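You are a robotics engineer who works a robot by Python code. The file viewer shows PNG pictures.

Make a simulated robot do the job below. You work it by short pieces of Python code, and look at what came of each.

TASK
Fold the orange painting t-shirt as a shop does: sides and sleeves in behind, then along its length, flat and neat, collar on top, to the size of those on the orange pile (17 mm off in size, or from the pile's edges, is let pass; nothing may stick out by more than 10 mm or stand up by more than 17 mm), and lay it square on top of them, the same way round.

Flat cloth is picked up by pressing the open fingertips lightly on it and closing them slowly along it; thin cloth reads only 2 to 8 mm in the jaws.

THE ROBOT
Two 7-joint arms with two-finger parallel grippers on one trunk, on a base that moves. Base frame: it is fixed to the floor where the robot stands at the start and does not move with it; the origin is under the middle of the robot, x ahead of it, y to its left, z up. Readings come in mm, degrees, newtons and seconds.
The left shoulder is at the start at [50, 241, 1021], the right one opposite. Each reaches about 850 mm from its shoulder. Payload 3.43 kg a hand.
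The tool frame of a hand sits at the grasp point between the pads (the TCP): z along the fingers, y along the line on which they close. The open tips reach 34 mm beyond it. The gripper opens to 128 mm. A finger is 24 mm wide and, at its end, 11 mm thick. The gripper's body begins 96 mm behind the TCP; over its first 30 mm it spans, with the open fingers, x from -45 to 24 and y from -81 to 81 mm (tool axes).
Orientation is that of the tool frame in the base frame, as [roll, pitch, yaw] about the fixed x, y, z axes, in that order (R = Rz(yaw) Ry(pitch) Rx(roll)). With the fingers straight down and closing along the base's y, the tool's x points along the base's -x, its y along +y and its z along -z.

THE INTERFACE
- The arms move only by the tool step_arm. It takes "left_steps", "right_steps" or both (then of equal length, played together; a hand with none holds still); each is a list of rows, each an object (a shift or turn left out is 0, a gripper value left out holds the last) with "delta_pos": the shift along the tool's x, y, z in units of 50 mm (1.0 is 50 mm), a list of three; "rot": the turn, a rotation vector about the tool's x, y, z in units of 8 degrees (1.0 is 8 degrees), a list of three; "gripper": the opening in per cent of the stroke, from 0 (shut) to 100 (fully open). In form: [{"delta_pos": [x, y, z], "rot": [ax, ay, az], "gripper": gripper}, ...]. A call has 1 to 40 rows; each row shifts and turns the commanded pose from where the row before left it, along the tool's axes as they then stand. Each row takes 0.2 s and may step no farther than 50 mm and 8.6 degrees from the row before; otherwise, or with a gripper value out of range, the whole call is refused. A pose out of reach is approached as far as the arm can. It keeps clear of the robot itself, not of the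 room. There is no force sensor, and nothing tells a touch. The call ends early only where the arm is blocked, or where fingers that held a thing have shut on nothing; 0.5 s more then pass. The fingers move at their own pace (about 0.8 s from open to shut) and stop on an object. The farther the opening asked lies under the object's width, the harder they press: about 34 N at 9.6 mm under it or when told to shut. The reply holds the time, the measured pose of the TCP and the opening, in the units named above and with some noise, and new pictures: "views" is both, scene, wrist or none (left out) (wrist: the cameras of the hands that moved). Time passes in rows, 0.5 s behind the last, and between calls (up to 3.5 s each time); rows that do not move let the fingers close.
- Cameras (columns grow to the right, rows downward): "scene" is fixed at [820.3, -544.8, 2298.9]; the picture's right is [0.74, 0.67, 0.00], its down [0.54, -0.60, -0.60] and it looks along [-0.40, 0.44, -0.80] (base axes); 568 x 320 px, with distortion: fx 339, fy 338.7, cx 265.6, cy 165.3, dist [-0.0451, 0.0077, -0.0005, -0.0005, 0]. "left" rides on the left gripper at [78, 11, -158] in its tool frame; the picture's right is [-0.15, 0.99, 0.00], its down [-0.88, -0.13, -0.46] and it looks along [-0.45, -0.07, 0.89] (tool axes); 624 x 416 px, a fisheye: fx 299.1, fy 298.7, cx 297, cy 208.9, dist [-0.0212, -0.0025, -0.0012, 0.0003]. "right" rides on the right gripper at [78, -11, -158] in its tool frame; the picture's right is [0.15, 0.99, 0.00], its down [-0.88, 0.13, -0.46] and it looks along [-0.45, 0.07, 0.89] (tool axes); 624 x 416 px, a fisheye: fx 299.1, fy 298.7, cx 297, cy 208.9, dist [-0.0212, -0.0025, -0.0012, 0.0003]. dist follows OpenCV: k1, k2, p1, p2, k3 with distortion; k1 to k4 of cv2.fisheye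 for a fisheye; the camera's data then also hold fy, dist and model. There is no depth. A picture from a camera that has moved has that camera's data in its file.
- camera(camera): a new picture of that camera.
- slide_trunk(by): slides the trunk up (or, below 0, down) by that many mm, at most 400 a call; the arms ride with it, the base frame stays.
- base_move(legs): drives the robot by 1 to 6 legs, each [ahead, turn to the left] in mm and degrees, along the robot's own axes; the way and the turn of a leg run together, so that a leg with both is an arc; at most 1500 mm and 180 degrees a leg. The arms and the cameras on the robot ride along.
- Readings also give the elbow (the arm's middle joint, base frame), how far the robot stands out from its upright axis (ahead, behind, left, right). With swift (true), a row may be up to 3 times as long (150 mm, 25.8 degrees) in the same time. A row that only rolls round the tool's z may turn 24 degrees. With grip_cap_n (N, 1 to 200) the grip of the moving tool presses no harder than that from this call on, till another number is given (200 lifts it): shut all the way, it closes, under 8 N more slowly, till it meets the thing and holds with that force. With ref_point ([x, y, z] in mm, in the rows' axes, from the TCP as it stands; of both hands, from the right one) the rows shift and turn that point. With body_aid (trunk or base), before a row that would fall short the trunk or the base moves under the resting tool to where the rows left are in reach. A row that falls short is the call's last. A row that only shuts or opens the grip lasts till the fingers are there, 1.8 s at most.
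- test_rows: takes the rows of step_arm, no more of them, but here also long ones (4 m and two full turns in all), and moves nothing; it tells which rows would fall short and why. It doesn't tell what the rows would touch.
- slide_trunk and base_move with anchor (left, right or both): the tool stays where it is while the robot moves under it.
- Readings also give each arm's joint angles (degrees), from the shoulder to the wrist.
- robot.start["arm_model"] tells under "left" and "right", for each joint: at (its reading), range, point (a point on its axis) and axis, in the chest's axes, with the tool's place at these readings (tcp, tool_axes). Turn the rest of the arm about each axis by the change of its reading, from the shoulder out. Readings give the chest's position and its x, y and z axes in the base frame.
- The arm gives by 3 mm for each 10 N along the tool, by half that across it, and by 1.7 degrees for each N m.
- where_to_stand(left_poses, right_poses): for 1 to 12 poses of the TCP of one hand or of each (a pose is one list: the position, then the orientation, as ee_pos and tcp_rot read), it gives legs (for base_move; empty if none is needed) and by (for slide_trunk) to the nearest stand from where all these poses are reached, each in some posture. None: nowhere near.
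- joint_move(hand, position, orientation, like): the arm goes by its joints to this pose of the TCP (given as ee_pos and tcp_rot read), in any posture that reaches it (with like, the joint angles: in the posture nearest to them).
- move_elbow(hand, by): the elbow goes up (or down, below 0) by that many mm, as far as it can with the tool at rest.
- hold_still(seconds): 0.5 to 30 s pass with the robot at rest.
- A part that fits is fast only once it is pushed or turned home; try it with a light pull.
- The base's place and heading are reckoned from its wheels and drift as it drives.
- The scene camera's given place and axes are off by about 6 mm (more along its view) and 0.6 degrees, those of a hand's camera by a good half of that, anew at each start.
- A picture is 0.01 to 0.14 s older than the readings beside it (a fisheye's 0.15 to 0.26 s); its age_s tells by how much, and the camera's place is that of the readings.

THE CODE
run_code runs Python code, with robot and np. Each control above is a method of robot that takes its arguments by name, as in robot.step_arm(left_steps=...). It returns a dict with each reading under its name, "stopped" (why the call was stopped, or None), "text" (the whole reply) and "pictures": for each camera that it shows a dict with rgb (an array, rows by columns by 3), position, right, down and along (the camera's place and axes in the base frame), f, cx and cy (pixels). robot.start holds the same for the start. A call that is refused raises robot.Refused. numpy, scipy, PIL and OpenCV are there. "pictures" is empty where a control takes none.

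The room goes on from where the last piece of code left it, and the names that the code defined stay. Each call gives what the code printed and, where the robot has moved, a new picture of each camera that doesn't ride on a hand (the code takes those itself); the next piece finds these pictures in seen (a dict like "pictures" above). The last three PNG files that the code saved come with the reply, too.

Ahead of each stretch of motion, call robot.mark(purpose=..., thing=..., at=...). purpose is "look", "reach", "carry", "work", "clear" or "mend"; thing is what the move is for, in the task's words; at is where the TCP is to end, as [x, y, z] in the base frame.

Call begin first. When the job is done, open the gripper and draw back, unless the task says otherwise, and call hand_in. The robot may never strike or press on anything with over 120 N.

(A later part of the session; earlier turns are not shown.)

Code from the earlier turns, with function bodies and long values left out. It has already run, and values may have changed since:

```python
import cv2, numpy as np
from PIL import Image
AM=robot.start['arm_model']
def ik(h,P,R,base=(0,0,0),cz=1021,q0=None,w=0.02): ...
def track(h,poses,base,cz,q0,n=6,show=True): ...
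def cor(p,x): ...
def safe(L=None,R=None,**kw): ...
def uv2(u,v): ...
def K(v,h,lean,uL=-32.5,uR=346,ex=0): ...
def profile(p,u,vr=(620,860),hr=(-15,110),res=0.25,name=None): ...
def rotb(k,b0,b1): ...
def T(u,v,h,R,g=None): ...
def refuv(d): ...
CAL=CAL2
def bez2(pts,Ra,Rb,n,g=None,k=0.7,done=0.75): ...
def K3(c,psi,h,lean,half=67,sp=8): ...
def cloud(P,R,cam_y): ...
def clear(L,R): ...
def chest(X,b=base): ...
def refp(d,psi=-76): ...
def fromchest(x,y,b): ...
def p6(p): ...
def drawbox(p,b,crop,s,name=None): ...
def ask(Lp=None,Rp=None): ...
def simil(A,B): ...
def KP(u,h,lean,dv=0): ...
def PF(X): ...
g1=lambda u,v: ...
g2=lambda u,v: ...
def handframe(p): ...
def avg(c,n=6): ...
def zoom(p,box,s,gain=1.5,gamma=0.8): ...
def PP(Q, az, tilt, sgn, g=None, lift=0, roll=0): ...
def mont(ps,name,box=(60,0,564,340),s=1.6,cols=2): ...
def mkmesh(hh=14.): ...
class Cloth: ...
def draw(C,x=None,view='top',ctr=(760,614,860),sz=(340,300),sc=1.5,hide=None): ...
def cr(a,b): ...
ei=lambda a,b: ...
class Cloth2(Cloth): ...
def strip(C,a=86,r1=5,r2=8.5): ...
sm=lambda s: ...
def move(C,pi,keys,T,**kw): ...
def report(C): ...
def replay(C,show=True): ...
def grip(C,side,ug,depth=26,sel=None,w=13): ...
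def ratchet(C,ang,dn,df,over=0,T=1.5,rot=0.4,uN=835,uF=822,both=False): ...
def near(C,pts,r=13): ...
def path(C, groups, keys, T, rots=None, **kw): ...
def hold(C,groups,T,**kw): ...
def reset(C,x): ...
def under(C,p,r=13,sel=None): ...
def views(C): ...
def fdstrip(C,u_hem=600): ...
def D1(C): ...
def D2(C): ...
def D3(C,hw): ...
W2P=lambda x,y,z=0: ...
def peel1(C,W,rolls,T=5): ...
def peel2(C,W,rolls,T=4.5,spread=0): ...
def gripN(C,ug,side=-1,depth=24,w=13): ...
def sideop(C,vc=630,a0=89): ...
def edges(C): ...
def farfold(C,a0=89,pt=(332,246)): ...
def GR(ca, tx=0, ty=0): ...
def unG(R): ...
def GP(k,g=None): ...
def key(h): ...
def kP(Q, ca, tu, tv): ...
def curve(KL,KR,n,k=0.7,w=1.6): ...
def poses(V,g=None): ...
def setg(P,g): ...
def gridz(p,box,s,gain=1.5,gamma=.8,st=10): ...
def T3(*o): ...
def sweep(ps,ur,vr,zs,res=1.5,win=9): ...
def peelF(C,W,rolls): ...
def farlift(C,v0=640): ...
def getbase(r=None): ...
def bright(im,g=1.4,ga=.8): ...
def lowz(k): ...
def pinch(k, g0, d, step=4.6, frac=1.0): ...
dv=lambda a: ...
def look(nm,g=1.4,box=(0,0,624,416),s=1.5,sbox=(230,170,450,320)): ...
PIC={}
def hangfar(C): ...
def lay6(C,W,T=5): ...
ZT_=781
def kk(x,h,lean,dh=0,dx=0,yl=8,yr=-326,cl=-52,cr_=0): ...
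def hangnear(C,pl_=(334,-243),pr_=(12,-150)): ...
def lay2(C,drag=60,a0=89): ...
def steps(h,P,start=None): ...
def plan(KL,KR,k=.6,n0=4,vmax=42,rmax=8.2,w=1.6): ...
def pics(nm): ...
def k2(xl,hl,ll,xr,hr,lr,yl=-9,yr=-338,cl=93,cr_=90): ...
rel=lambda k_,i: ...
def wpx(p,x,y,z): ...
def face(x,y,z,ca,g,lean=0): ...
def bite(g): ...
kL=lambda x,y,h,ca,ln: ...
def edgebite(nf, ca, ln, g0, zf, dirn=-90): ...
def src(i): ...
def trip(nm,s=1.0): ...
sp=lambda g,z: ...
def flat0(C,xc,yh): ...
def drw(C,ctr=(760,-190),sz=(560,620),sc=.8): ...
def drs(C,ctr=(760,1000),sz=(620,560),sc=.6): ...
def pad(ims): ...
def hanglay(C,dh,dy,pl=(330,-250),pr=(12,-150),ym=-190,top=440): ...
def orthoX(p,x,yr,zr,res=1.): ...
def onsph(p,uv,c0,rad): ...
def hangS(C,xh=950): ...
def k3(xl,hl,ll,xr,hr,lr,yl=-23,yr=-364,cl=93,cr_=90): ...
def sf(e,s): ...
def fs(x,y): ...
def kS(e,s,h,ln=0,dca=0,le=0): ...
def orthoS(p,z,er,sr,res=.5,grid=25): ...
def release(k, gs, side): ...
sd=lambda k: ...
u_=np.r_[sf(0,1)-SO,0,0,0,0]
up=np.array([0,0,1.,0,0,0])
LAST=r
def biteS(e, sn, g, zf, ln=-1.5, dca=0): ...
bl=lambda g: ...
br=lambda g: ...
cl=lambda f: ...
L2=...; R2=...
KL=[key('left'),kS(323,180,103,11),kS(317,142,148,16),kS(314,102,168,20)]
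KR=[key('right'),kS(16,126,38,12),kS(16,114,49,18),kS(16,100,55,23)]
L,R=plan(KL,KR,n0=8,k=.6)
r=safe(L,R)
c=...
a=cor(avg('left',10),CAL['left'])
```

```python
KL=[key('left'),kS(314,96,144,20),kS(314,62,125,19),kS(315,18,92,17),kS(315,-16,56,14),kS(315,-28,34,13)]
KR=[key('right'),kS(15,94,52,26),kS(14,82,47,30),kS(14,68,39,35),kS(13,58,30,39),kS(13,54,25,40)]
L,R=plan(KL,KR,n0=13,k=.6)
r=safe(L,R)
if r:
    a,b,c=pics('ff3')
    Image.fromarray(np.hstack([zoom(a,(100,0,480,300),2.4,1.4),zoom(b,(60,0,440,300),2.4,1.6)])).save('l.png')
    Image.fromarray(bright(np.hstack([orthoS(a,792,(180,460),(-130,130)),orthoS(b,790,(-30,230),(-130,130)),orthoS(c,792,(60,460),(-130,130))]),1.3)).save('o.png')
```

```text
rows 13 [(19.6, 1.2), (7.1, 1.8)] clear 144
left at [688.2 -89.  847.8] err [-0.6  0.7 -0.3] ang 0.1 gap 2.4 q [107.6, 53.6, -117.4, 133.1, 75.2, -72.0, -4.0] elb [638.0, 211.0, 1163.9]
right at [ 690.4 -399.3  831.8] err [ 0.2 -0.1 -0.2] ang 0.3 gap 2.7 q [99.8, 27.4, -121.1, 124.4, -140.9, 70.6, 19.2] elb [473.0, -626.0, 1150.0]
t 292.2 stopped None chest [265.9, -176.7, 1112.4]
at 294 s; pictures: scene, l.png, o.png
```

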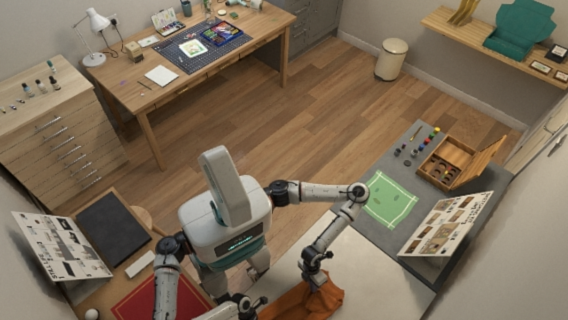

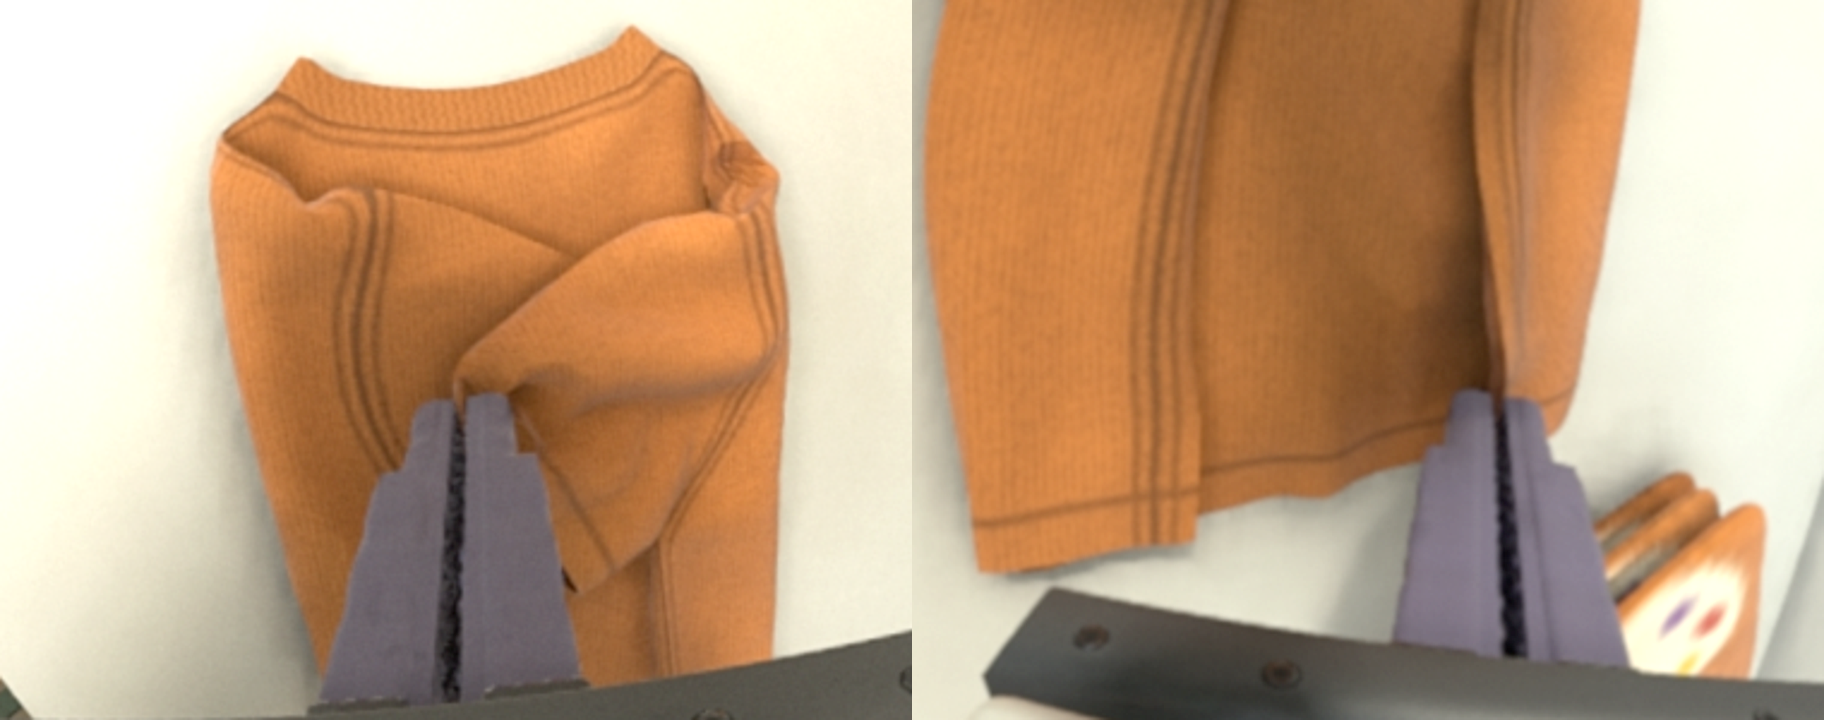

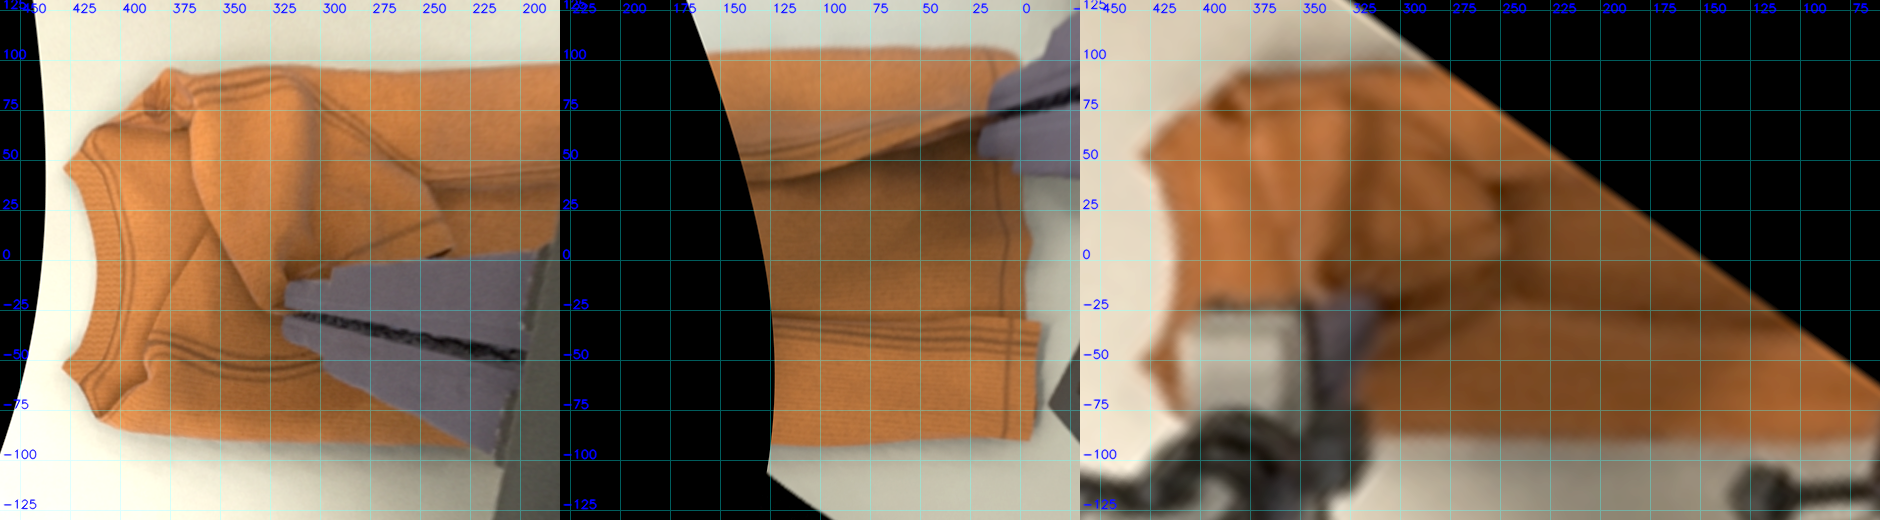

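```python
KL=[key('left'),kS(309,-42,37,10),kS(303,-52,32,8)]
KR=[key('right'),kS(12,41,25,39),kS(12,30,22,38)]
L,R=plan(KL,KR,n0=6,k=.7)
r=safe(L,R)
if r:
    a,b,c=pics('ff4')
    Image.fromarray(np.hstack([zoom(a,(100,0,480,300),2.4,1.4),zoom(b,(60,0,440,300),2.4,1.6)])).save('l.png')
    Image.fromarray(bright(np.hstack([orthoS(a,794,(180,460),(-130,130)),orthoS(b,792,(-30,230),(-130,130)),orthoS(c,792,(60,460),(-130,130))]),1.3)).save('o.png')
```

```text
rows 6 [(5.5, 1.2), (5.3, 0.5)] clear 134
left at [665.5 -97.  847.2] err [-0.2 -0.1  0.5] ang 0.2 gap 2.4 q [107.0, 50.9, -115.8, 132.6, 81.3, -73.1, -3.6] elb [646.0, 198.0, 1165.0]
right at [ 667.4 -394.7  830.1] err [-0.   0.5  0.3] ang 0.2 gap 2.7 q [99.6, 27.5, -120.8, 127.8, -139.7, 73.3, 20.7] elb [473.0, -627.0, 1150.0]
t 298.0 stopped None chest [265.9, -176.9, 1112.4]
at 298 s; pictures: scene, l.png, o.png
```

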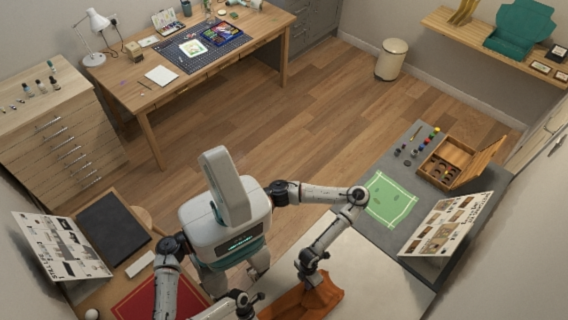

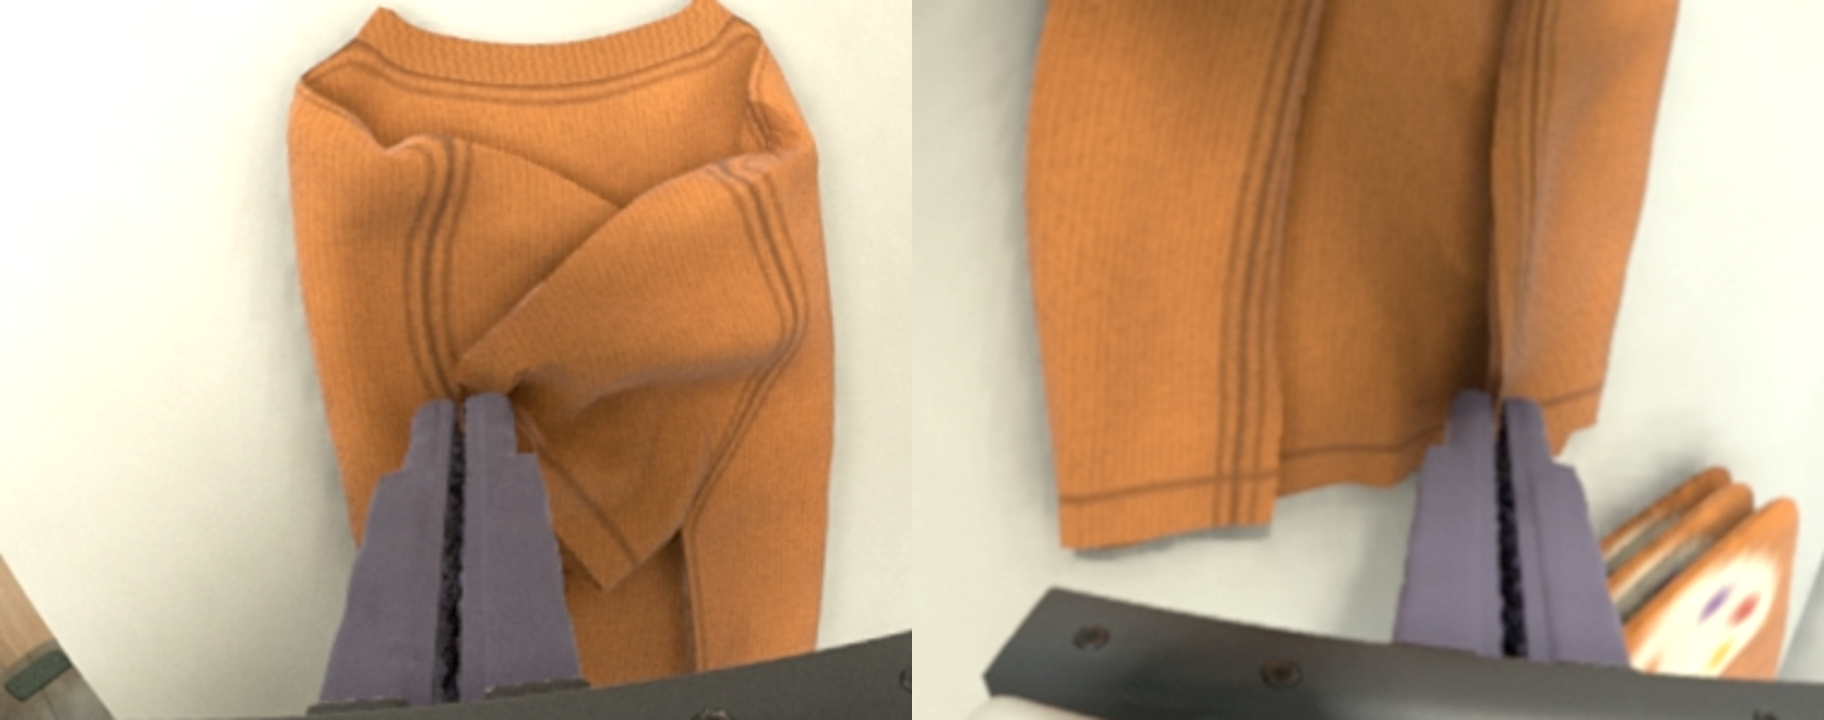

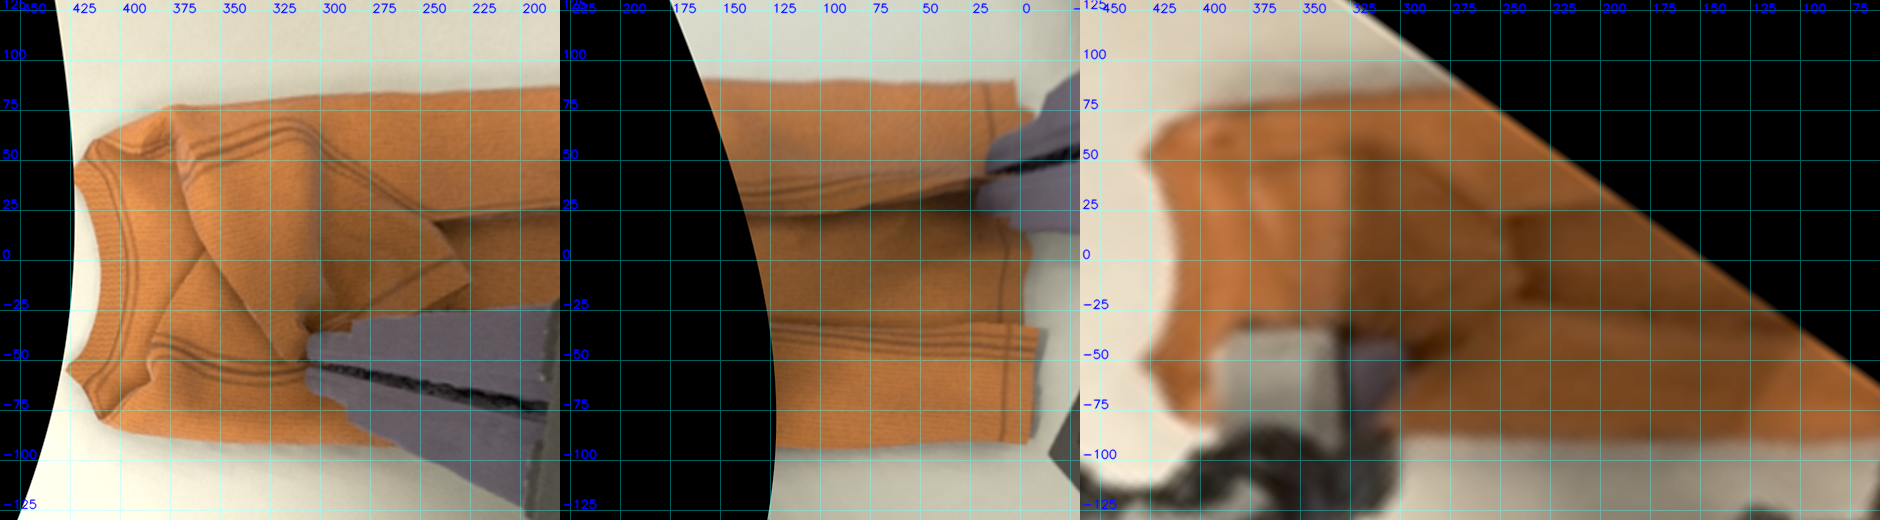

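```python
np.set_printoptions(precision=0,suppress=True,linewidth=200)
print(AM['right']['range'])
qL=LAST['left_joint angles']; qR=LAST['right_joint angles']; cz=LAST['chest position'][2]
def tr(h,K,base,q0):
    out=track(h,[GP(k)[:2] for k in K],base,cz,q0,show=False)
    for k,(q,e,pts) in zip(K,out): print(h[0],k,'q',q,'e',round(e,1),'elb',pts[3])
    return out[-1][0]
B17=getbase(); B50=(265.9,-176.8,-50)
KLh=[key('left'),kS(200,0,80,0,-40),kS(22,62,60,6,-90),kS(22,62,1,6,-90),kS(200,62,190,-6,-90),kS(390,62,30,-6,-90),kS(300,62,300,0,-90)]
q=tr('left',KLh,B17,qL)
tr('left',[kP((650,678,1090),90,10,0),kP((750,678,980),90,20,5),kP((850,678,890),90,25,8)],B50,q)
for dca in (90,-90):
    KRh=[key('right'),kS(15,-20,70,20,dca/2),kS(22,-64,60,4,dca),kS(22,-64,1,4,dca),kS(200,-64,190,8,dca),kS(390,-64,30,10,dca),kS(300,-64,300,8,dca)]
    q=tr('right',KRh,B17,qR)
    tr('right',[kP((650,550,1090),180+dca,10,10),kP((750,550,980),180+dca,15,15),kP((850,550,890),180+dca,18,18)],B50,q)
```

```text
[[-66.0, 170.0], [-23.0, 147.0], [-147.0, 147.0], [2.0, 144.0], [-164.0, 164.0], [-115.0, 115.0], [-172.0, 172.0]]
l [670. -98. 813.  78.   8.  -2.] q [ 107.   51. -116.  133.   81.  -73.   -4.] e 0.0 elb [ 646.  198. 1165.]
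l [ 699. -210.  861.   38.    0.    0.] q [ 106.   29. -105.  106.  101.  -79.  -52.] e 0.0 elb [ 684.   86. 1183.]
l [ 721. -397.  841.  -12.    6.   -1.] q [  98.   -5. -103.   68.   97.  -80. -104.] e 0.0 elb [ 662.  -95. 1152.]
l [ 721. -397.  782.  -12.    6.   -1.] q [  93.   -6. -106.   66.   93.  -74. -103.] e 0.0 elb [ 663. -100. 1121.]
l [ 760. -223.  971.  -12.   -6.    1.] q [ 109.   22.  -96.   78.  112.  -98. -119.] e 0.0 elb [ 681.   50. 1206.]
l [800. -37. 811. -12.  -6.   1.] q [  97.   51. -105.   92.   98.  -84. -135.] e 0.0 elb [ 652.  195. 1131.]
l [ 781. -125. 1081.  -12.    0.    0.] q [ 121.   35.  -93.   81.  113. -108. -126.] e 0.0 elb [ 650.  125. 1249.]
l [ 815. -467. 1090.   14.    2.  -10.] q [121.  32. -98.  63. 109. -99. -84.] e 0.0 elb [ 748. -145. 1251.]
l [ 839. -564.  980.   14.   10.  -18.] q [ 109.   28. -102.   65.   98.  -76.  -80.] e 0.0 elb [ 754. -184. 1202.]
l [ 863. -661.  890.   14.   14.  -22.] q [  96.   10. -103.   36.   95.  -63.  -88.] e 0.0 elb [ 707. -274. 1140.]
r [ 688. -400.  803.   78.   37.   -8.] q [ 100.   28. -121.  128. -140.   73.   20.] e 0.0 elb [ 472. -628. 1150.]
r [ 640. -386.  851.  123.   20.   -4.] q [ 116.   28. -118.  126. -101.   65.  -40.] e 0.0 elb [ 450. -621. 1229.]
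r [ 598. -370.  841.  168.    4.   -1.] q [ 113.   27. -115.  120.  -82.   68.  -98.] e 0.0 elb [ 459. -620. 1216.]
r [ 598. -370.  782.  168.    4.   -1.] q [ 107.   25. -120.  118.  -91.   63.  -94.] e 0.0 elb [ 476. -614. 1186.]
r [ 636. -196.  971.  168.    8.   -2.] q [122.  -2. -96.  94. -67.  81. -92.] e 0.0 elb [ 504. -471. 1272.]
r [677. -10. 811. 168.  10.  -2.] q [  81.  -20.  -90.   79. -109.   83.  -86.] e 73.7 elb [ 548. -386. 1070.]
r [ 658.  -98. 1081.  168.    8.   -2.] q [ 132.  -20.  -90.   61.  -56.   93. -102.] e 8.7 elb [ 482. -365. 1302.]
r [ 691. -498. 1090.  194.   12.   -7.] q [ 112.   -8.  -75.   61.  -90.  100. -169.] e 36.7 elb [ 342. -544. 1231.]
r [ 715. -595.  980.  194.   18.  -11.] q [ 109.    1.  -98.   70.  -90.   74. -169.] e 40.7 elb [ 313. -586. 1213.]
r [ 739. -692.  890.  194.   22.  -13.] q [ 107.    1. -120.   66.  -90.   50. -169.] e 58.7 elb [ 314. -593. 1194.]
r [ 688. -400.  803.   78.   37.   -8.] q [ 100.   28. -121.  128. -140.   73.   20.] e 0.0 elb [ 472. -628. 1150.]
r [ 640. -386.  851.   33.   20.   -4.] q [ 101.   33. -103.  126. -107.   79.   46.] e 0.0 elb [ 453. -646. 1160.]
r [ 598. -370.  841.  -12.    4.   -1.] q [ 97.  31. -98. 120. -91.  83.  83.] e 0.0 elb [ 462. -640. 1145.]
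r [ 598. -370.  782.  -12.    4.   -1.] q [  91.   30. -103.  118.  -99.   78.   85.] e 0.0 elb [ 467. -637. 1114.]
r [ 636. -196.  971.  -12.    8.   -2.] q [109.  -2. -85.  94. -79.  93.  92.] e 0.0 elb [ 530. -479. 1216.]
r [677. -10. 811. -12.  10.  -2.] q [  81.  -20.  -90.   79. -109.   83.   94.] e 73.8 elb [ 548. -386. 1070.]
r [ 658.  -98. 1081.  -12.    8.   -2.] q [132. -20. -90.  61. -56.  93.  78.] e 8.8 elb [ 482. -365. 1302.]
r [ 691. -498. 1090.   14.   12.   -7.] q [122. -14. -94.  44. -69.  93.  -5.] e 0.0 elb [ 348. -500. 1269.]
r [ 715. -595.  980.   14.   18.  -11.] q [ 111.   -4. -102.   55.  -79.   75.   -5.] e 0.0 elb [ 332. -564. 1217.]
r [ 739. -692.  890.   14.   22.  -13.] q [  98.   -5. -106.   39.  -83.   63.  -19.] e 0.0 elb [ 345. -573. 1149.]
at 298 s; pictures: none, as the robot has not moved
```

```python
for hd in (-25,-17,-10,-5,0,5):
    B=(265.9,-176.8,hd); o=[]
    for e in (240,270,300,330,360,390):
        P,Rm=GP(kS(e,-64,2,8,-90))[:2]; q,er,pts=ik('right',P,Rm,B,cz,np.array([95,0,-95,85,-90,85,90.])); o.append((e,int(q[1]),int(er)))
    o2=[]
    for e,h in ((22,1),(-20,120),(-60,150)):
        P,Rm=GP(kS(e,62,h,3,-90))[:2]; q,er,pts=ik('left',P,Rm,B,cz,np.array([95,-5,-103,68,95,-78,-104.])); o2.append((e,int(q[1]),int(q[3]),int(er)))
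    print(hd,'R',o,'L',o2)
```

```text
-25 R [(240, -18, 0), (270, -19, 13), (300, -19, 36), (330, -19, 60), (360, -19, 83), (390, -19, 107)] L [(22, 5, 73, 0), (-20, -1, 63, 0), (-60, -11, 48, 0)]
-17 R [(240, -10, 0), (270, -15, 0), (300, -19, 2), (330, -19, 25), (360, -19, 49), (390, -19, 72)] L [(22, -6, 61, 0), (-20, -15, 49, 0), (-60, -19, 42, 17)]
-10 R [(240, -2, 0), (270, -8, 0), (300, -13, 0), (330, -19, 0), (360, -19, 17), (390, -19, 41)] L [(22, -17, 49, 0), (-20, -19, 48, 20), (-60, -19, 50, 50)]
-5 R [(240, 2, 0), (270, -2, 0), (300, -8, 0), (330, -13, 0), (360, -19, 0), (390, -19, 18)] L [(22, -19, 50, 15), (-20, -19, 53, 44), (-60, -19, 55, 74)]
0 R [(240, 8, 0), (270, 2, 0), (300, -2, 0), (330, -7, 0), (360, -13, 0), (390, -19, 0)] L [(22, -19, 55, 40), (-20, -19, 58, 68), (-60, -19, 60, 98)]
5 R [(240, 13, 0), (270, 8, 0), (300, 3, 0), (330, -1, 0), (360, -7, 0), (390, -13, 0)] L [(22, -19, 59, 64), (-20, -19, 63, 92), (-60, -19, 64, 121)]
at 298 s; pictures: none, as the robot has not moved
```

```python
np.set_printoptions(precision=1,suppress=True,linewidth=200)
kl,kr=key('left'),key('right')
L2,kl2=release(kl,(14,24,26),-sd(kl)); R2,kr2=release(kr,(14,24,26),sd(kr))
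print(fs(*kl2[:2]),kl2[2],fs(*kr2[:2]),kr2[2])
KL=[kl2,kl2-6*u_+26*up,kS(215,-10,88,3,-30),kS(100,45,80,-3,-68),kS(14,66,52,-5,-90)]
KR=[kr2,kr2-20*u_+14*up,kS(10,-30,62,22,-35),kS(10,-58,62,13,-70),kS(10,-68,52,11,-90)]
L3,R3=plan(KL,KR,n0=14,k=.5)
robot.mark(purpose='clear',thing='far side and sleeve of the orange t-shirt',at=[655.,-95.,875.])
r=safe(L2,R2)
if r:
    robot.mark(purpose='reach',thing='hem corners of the orange t-shirt',at=[724.,-402.,816.])
    g_=list(np.interp(np.arange(len(L3)),[2,len(L3)-2],[26,40]))
    r=safe(setg(L3,g_),setg(R3,g_))
    a,b,c=pics('hm0')
    Image.fromarray(np.hstack([zoom(a,(0,0,624,416),1.5,1.4),zoom(b,(0,0,624,416),1.5,1.6)])).save('l.png')
    Image.fromarray(bright(np.hstack([orthoS(a,790,(-40,260),(-130,130)),orthoS(b,790,(-40,260),(-130,130)),orthoS(c,795,(120,460),(-130,130))]),1.3)).save('o.png')
```

```text
[303.  -63.4] 811.3995093389707 [12.  39.1] 810.0801069662353
rows 23 [(23.2, 6.5), (11.6, 8.1)] clear 20
left at [654.4 -94.4 844.8] err [-0.1  0.  -0.3] ang 0.1 gap 26.2 q [108.1, 50.8, -117.4, 134.9, 80.5, -72.5, -1.3] elb [645.0, 198.0, 1168.0]
right at [ 676.8 -397.1  837. ] err [0.5 0.1 0.1] ang 0.2 gap 26.2 q [101.6, 27.7, -120.6, 126.4, -137.1, 71.1, 19.0] elb [471.0, -627.0, 1158.0]
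t 299.0 stopped None chest [265.9, -176.7, 1111.7]
left at [ 725.8 -406.2  866.8] err [-0.6 -0.1 -0.1] ang 0.2 gap 39.4 q [92.8, -11.7, -98.7, 45.9, 103.1, -87.6, -118.4] elb [647.0, -128.0, 1124.0]
right at [ 585.4 -379.5  867. ] err [ 0.  -0.3  0.6] ang 0.3 gap 39.4 q [97.7, 34.8, -100.6, 128.0, -99.8, 80.7, 89.6] elb [448.0, -653.0, 1144.0]
t 304.1 stopped None chest [265.9, -176.7, 1112.1]
at 304 s; pictures: scene, l.png, o.png
```

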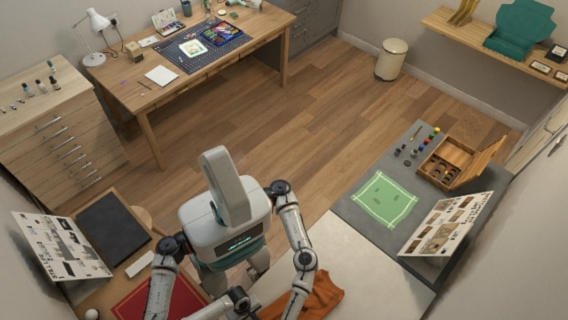

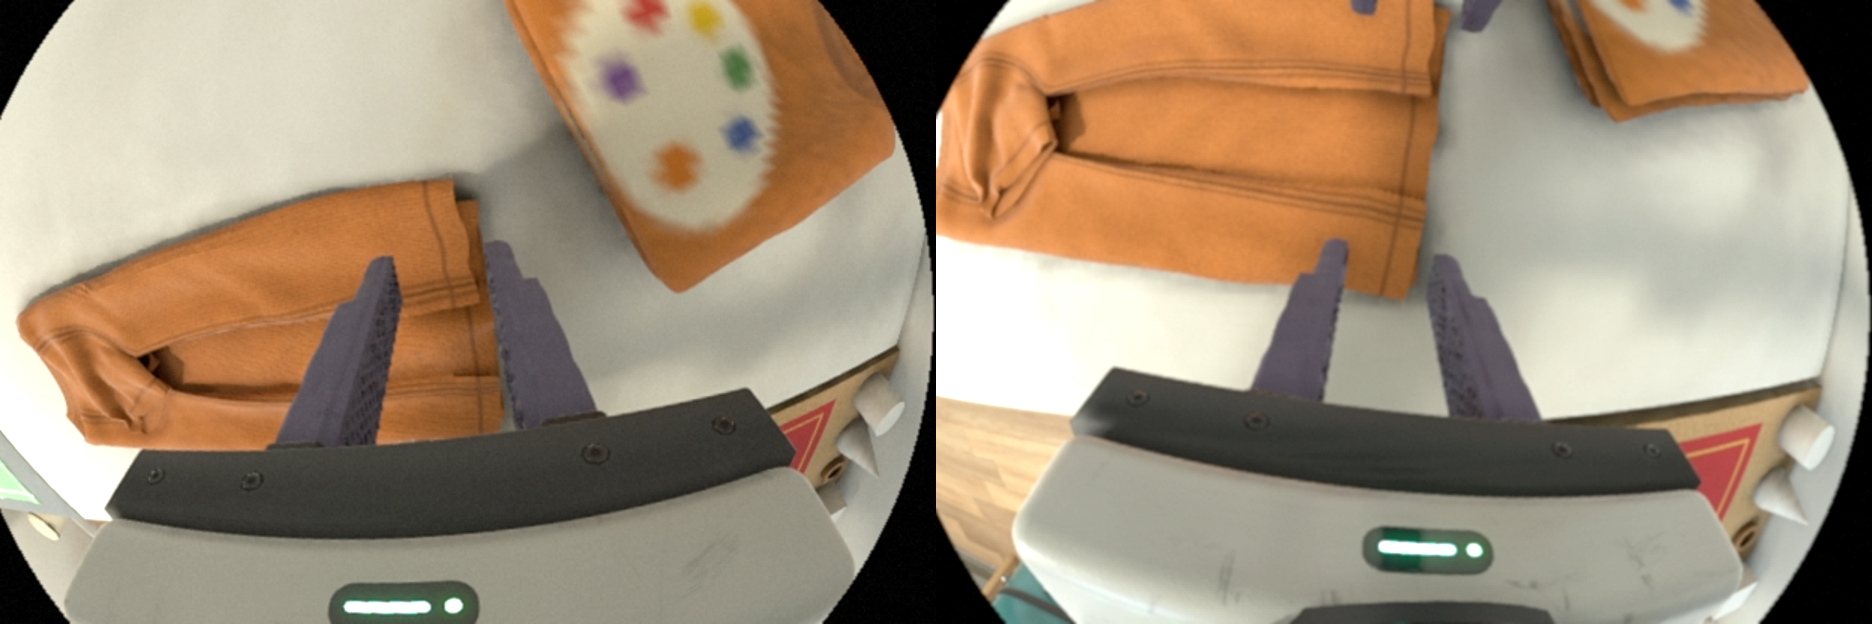

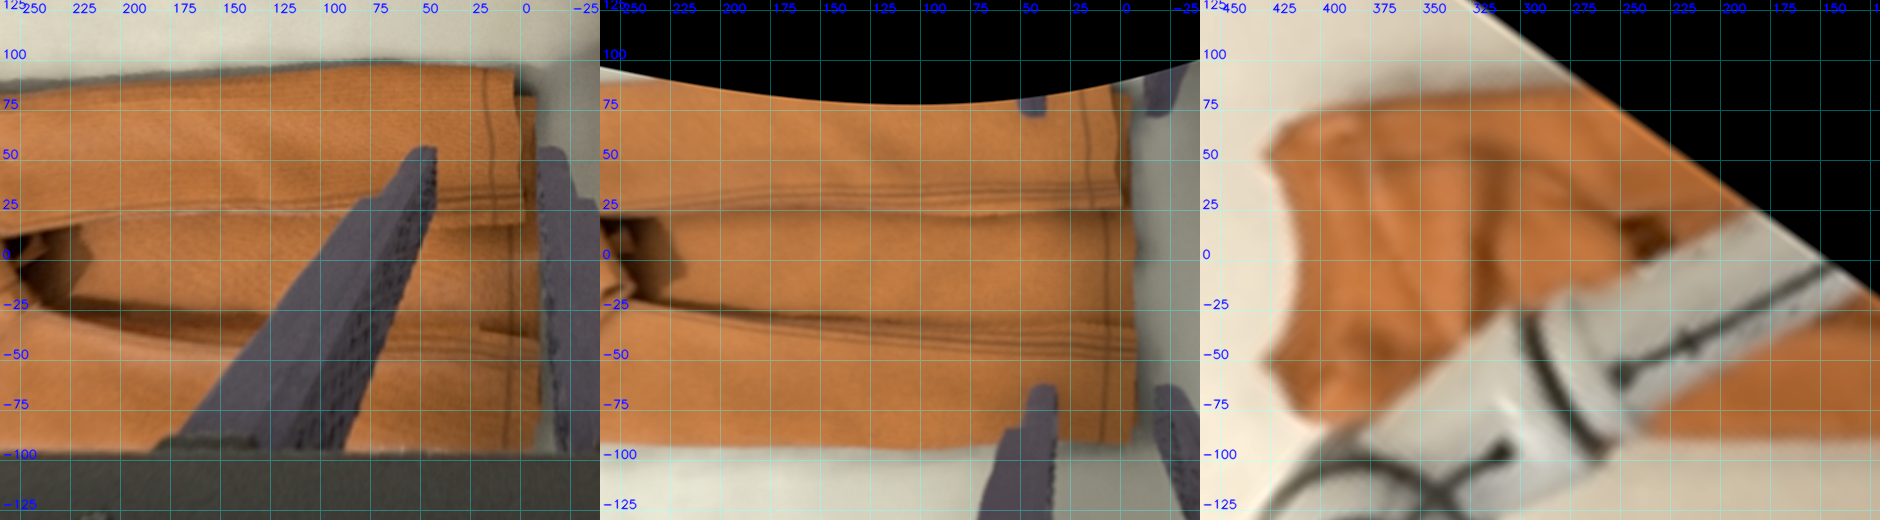

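```python
def biteE(ei,s,g,z,ln,le=0):
    # closing axis along the strip; the finger on the collar side keeps its inner face at ei
    return kS(ei-g/2,s,z-ZT_,ln,-90,le)
fl=lambda g:biteE(33,49,g,789.3,-5)
L,R=plan([key('left'),fl(31)+[0,0,20,0,0,0],fl(31)],[key('right'),kS(10,-105,54,8,-90),kS(10,-122,54,6,-90)],n0=7,k=.8)
Lc=[GP(fl(g),g) for g in (26,21,16,11,6)]+[GP(fl(4),0),GP(fl(3)+[0,0,.5,0,0,0],0)]
k1=fl(3)+[0,0,.5,0,0,0]
L2,_=plan([k1,kS(29,45,19,-6,-90),kS(26,33,20,-7,-90),kS(25,24,17,-8,-90)],None,n0=7,k=.6)
LL=setg(L,31)+Lc+setg(L2,0); RR=setg(R,40)+[setg(R,40)[-1]]*(len(LL)-len(R)); print(clear(LL,RR).min())
robot.mark(purpose='mend',thing='far flap of the orange t-shirt, drawn in at the hem',at=[689.,-387.,832.])
r=safe(LL,RR)
if r:
    a,b,c=pics('hm1')
    Image.fromarray(np.hstack([zoom(a,(60,60,400,320),2.7,1.5),zoom(b,(60,0,400,260),2.7,1.6)])).save('l.png')
    Image.fromarray(bright(np.hstack([orthoS(a,790,(-40,300),(-130,130),.4),orthoS(b,790,(-40,300),(-130,130),.4)]),1.3)).save('o.png')
```

```text
rows 7 [(9.4, 0.0), (10.6, 1.0)] clear 32
rows 7 [(6.5, 0.5)] clear None
31.587750176482487
left at [ 689.1 -387.   831.9] err [-0.3 -0.2  0.2] ang 0.1 gap 0.0 q [90.8, -6.6, -101.5, 59.0, 104.2, -83.4, -111.3] elb [661.0, -104.0, 1113.0]
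right at [ 535.6 -368.2  868.9] err [0.1 0.1 0.1] ang 0.2 gap 39.4 q [98.3, 34.9, -100.0, 134.0, -94.7, 81.8, 94.6] elb [447.0, -654.0, 1148.0]
t 313.7 stopped None chest [265.9, -176.8, 1112.7]
at 314 s; pictures: scene, l.png, o.png
```

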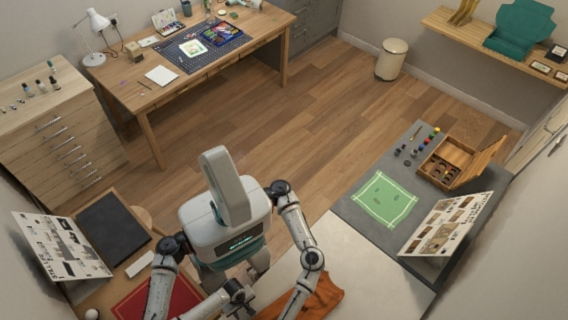

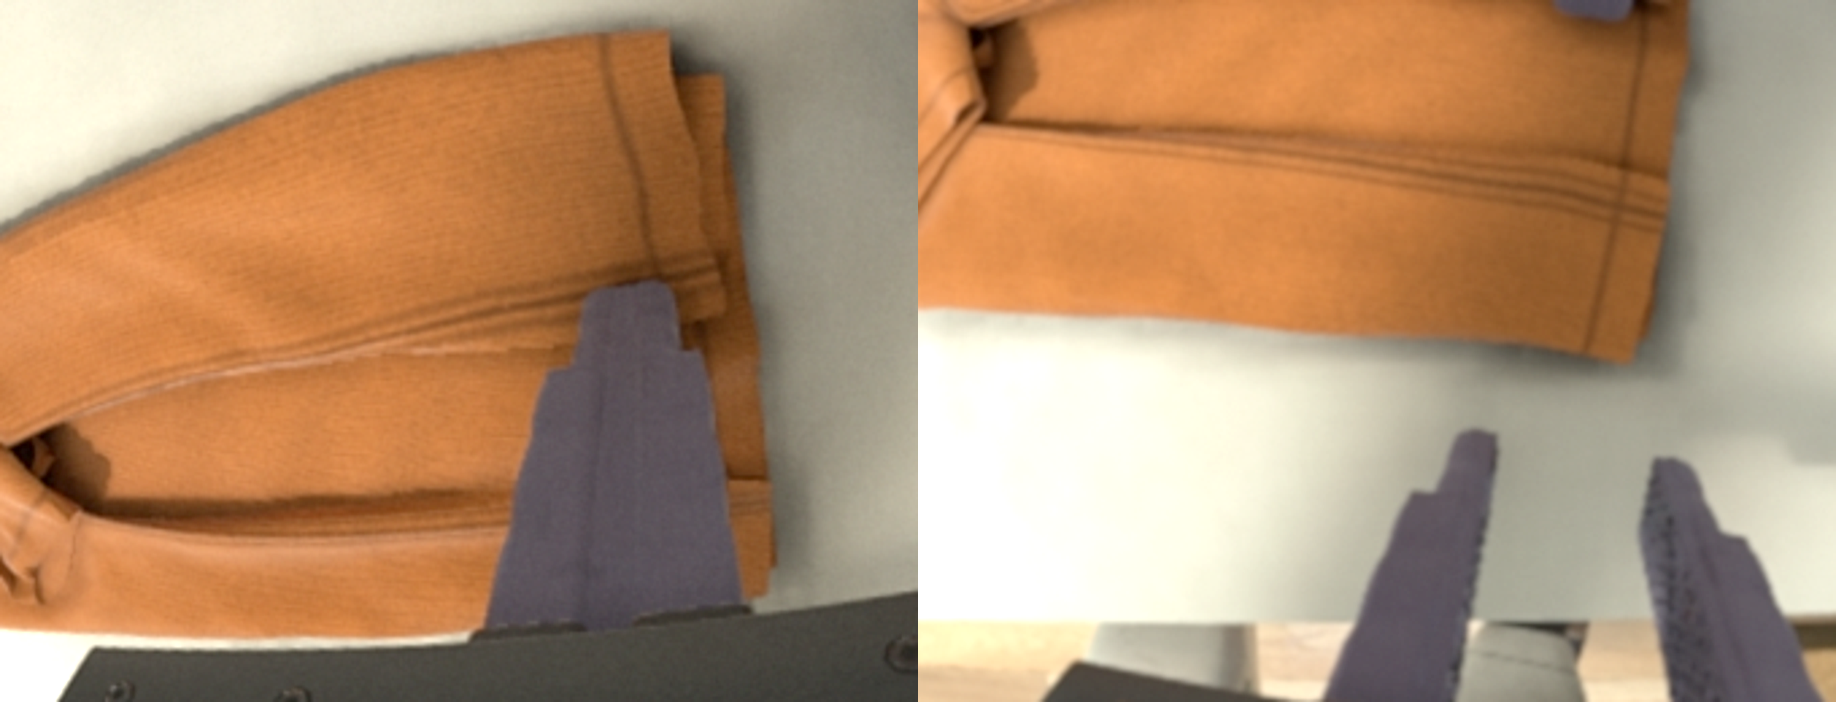

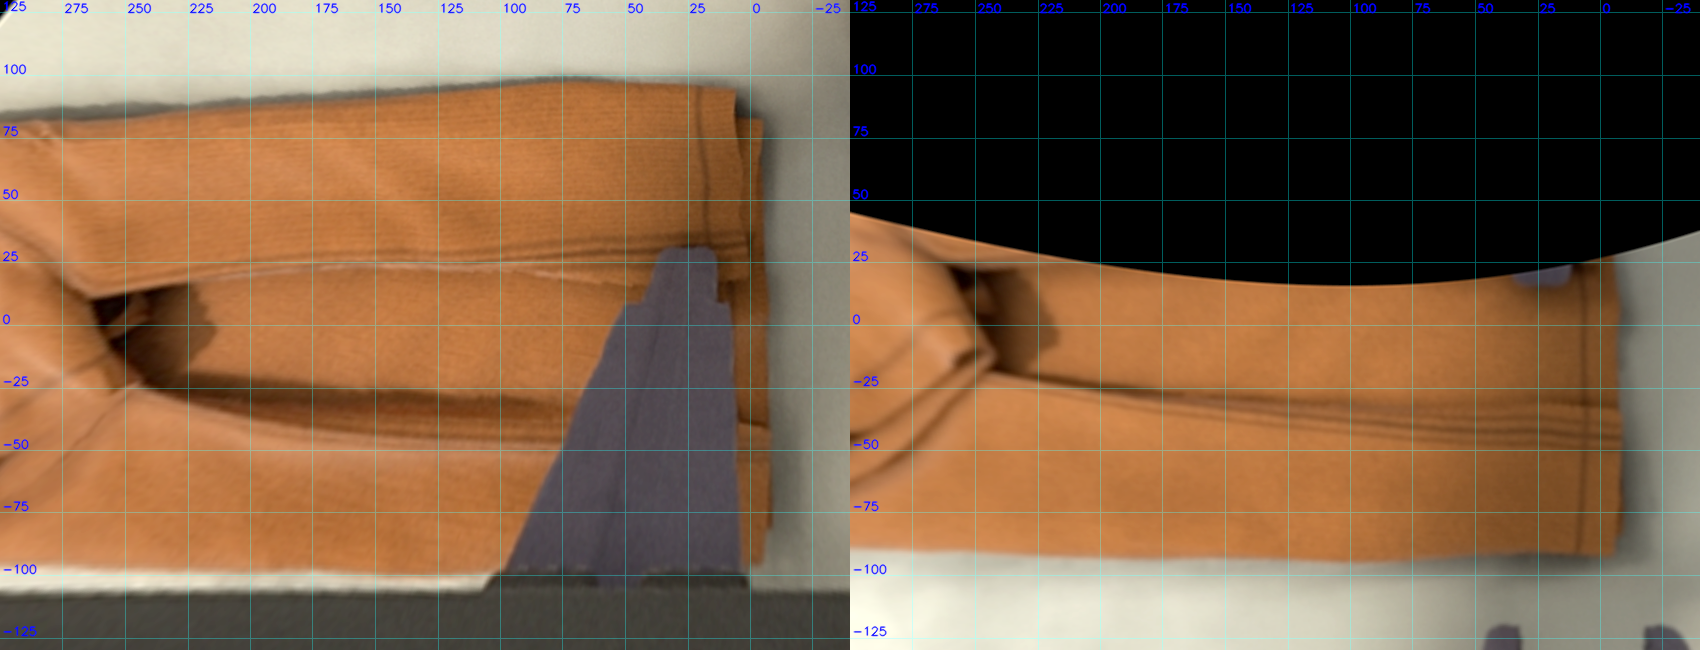

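```python
a0,b0,c0_=PIC['hm0']; a1,b1,_=PIC['hm1']
def enh(im):
    g=im.astype(np.float32).mean(2); g=g/cv2.GaussianBlur(g,(0,0),25); return np.clip((g-1)*500+140,0,255).astype(np.uint8)
ims=[]
for z in (784,788,792):
    row=[]
    for p_ in (a0,b0,a1):
        im=orthoS(p_,z,(-20,60),(-60,105),.25,1000); g=np.dstack([enh(im)]*3).copy()
        for s in range(-50,101,10): r_=int((105-s)/.25); cv2.line(g,(0,r_),(12,r_),(255,0,0),1); cv2.putText(g,str(s),(14,r_+4),0,.35,(255,0,0),1)
        for e in range(-10,51,10): c_=int((60-e)/.25); cv2.line(g,(c_,0),(c_,10),(255,0,0),1); cv2.putText(g,str(e),(c_-6,22),0,.35,(255,0,0),1)
        row.append(g)
    ims.append(np.hstack(row))
Image.fromarray(ims[1]).resize((1728,1188),Image.BICUBIC).save('o.png')
for p_ in (a0,b0,a1): print(fs(*p_['position'][:2]),p_['position'][2])
```

```text
[  1.  158.8] 1013.0491091665289
[ 21.1 -26.3] 1038.6794964754033
[ 11.2 125.6] 973.5072720084905
at 314 s; pictures: o.png
```

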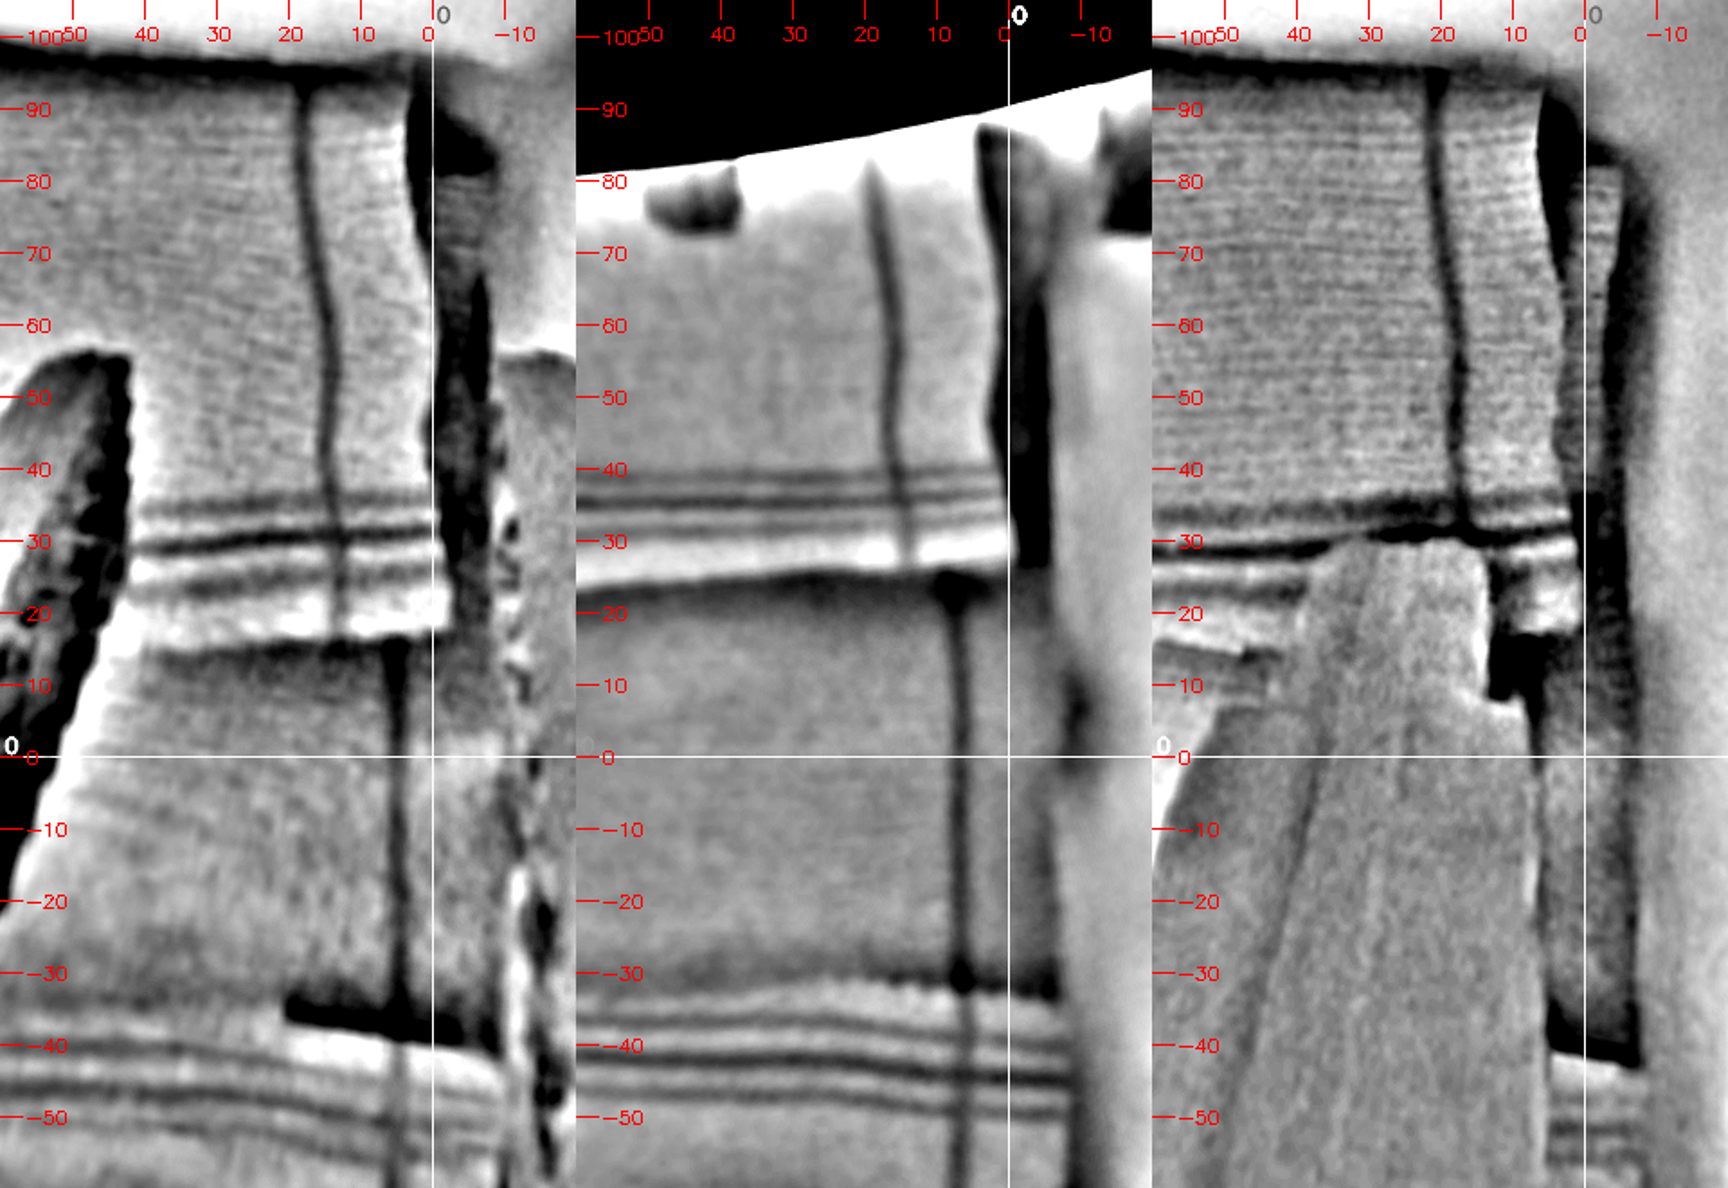

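```python
fl=lambda g:biteE(23,37,g,789.0+g/2*np.sin(np.radians(2)),-4,2)
k0=key('left')
L,_=plan([k0,kS(14,32,25,-6,-90,1),fl(29)+[0,0,13,0,0,0],fl(29)],None,n0=7,k=.7)
g_=[14,26]+[29]*(len(L)-2)
Lc=[GP(fl(g),g) for g in (24,19,14,9,5)]+[GP(fl(4),0),GP(fl(3)+[0,0,.5,0,0,0],0)]
k1=fl(3)+[0,0,.5,0,0,0]
L2,_=plan([k1,kS(19,33,19,-6,-90,0),kS(15,23,20,-8,-90,0),kS(14,14,17,-9,-90,0)],None,n0=6,k=.6)
LL=setg(L,g_)+Lc; RR=[GP(key('right'))]; print(clear(LL+L2,RR*(len(LL)+len(L2))).min())
r=safe(LL,None)
if r and r['left_finger_gap']>0.8:
    r=safe(setg(L2,0),None)
if r:
    a,b,c=pics('hm2')
    Image.fromarray(np.hstack([zoom(a,(60,60,400,320),2.7,1.5),zoom(b,(60,0,400,260),2.7,1.6)])).save('l.png')
    Image.fromarray(bright(np.hstack([orthoS(a,790,(-40,300),(-130,130),.4),orthoS(b,790,(-40,300),(-130,130),.4)]),1.3)).save('o.png')
```

```text
rows 7 [(6.8, 1.9)] clear None
rows 6 [(7.0, 1.3)] clear None
33.7545752864978
left at [ 698.9 -394.2  823.3] err [ 0.1 -0.6 -0.1] ang 0.3 gap 2.0 q [90.5, -9.0, -102.7, 57.2, 100.4, -82.6, -110.2] elb [655.0, -115.0, 1111.0]
t 317.3 stopped None chest [265.9, -176.8, 1112.7]
left at [ 677.8 -395.5  831.7] err [-0.1 -0.   0.1] ang 0.1 gap 2.0 q [90.6, -8.2, -101.4, 58.0, 105.2, -83.6, -110.8] elb [657.0, -111.0, 1112.0]
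t 319.0 stopped None chest [265.9, -176.7, 1112.1]
at 319 s; pictures: scene, l.png, o.png
```

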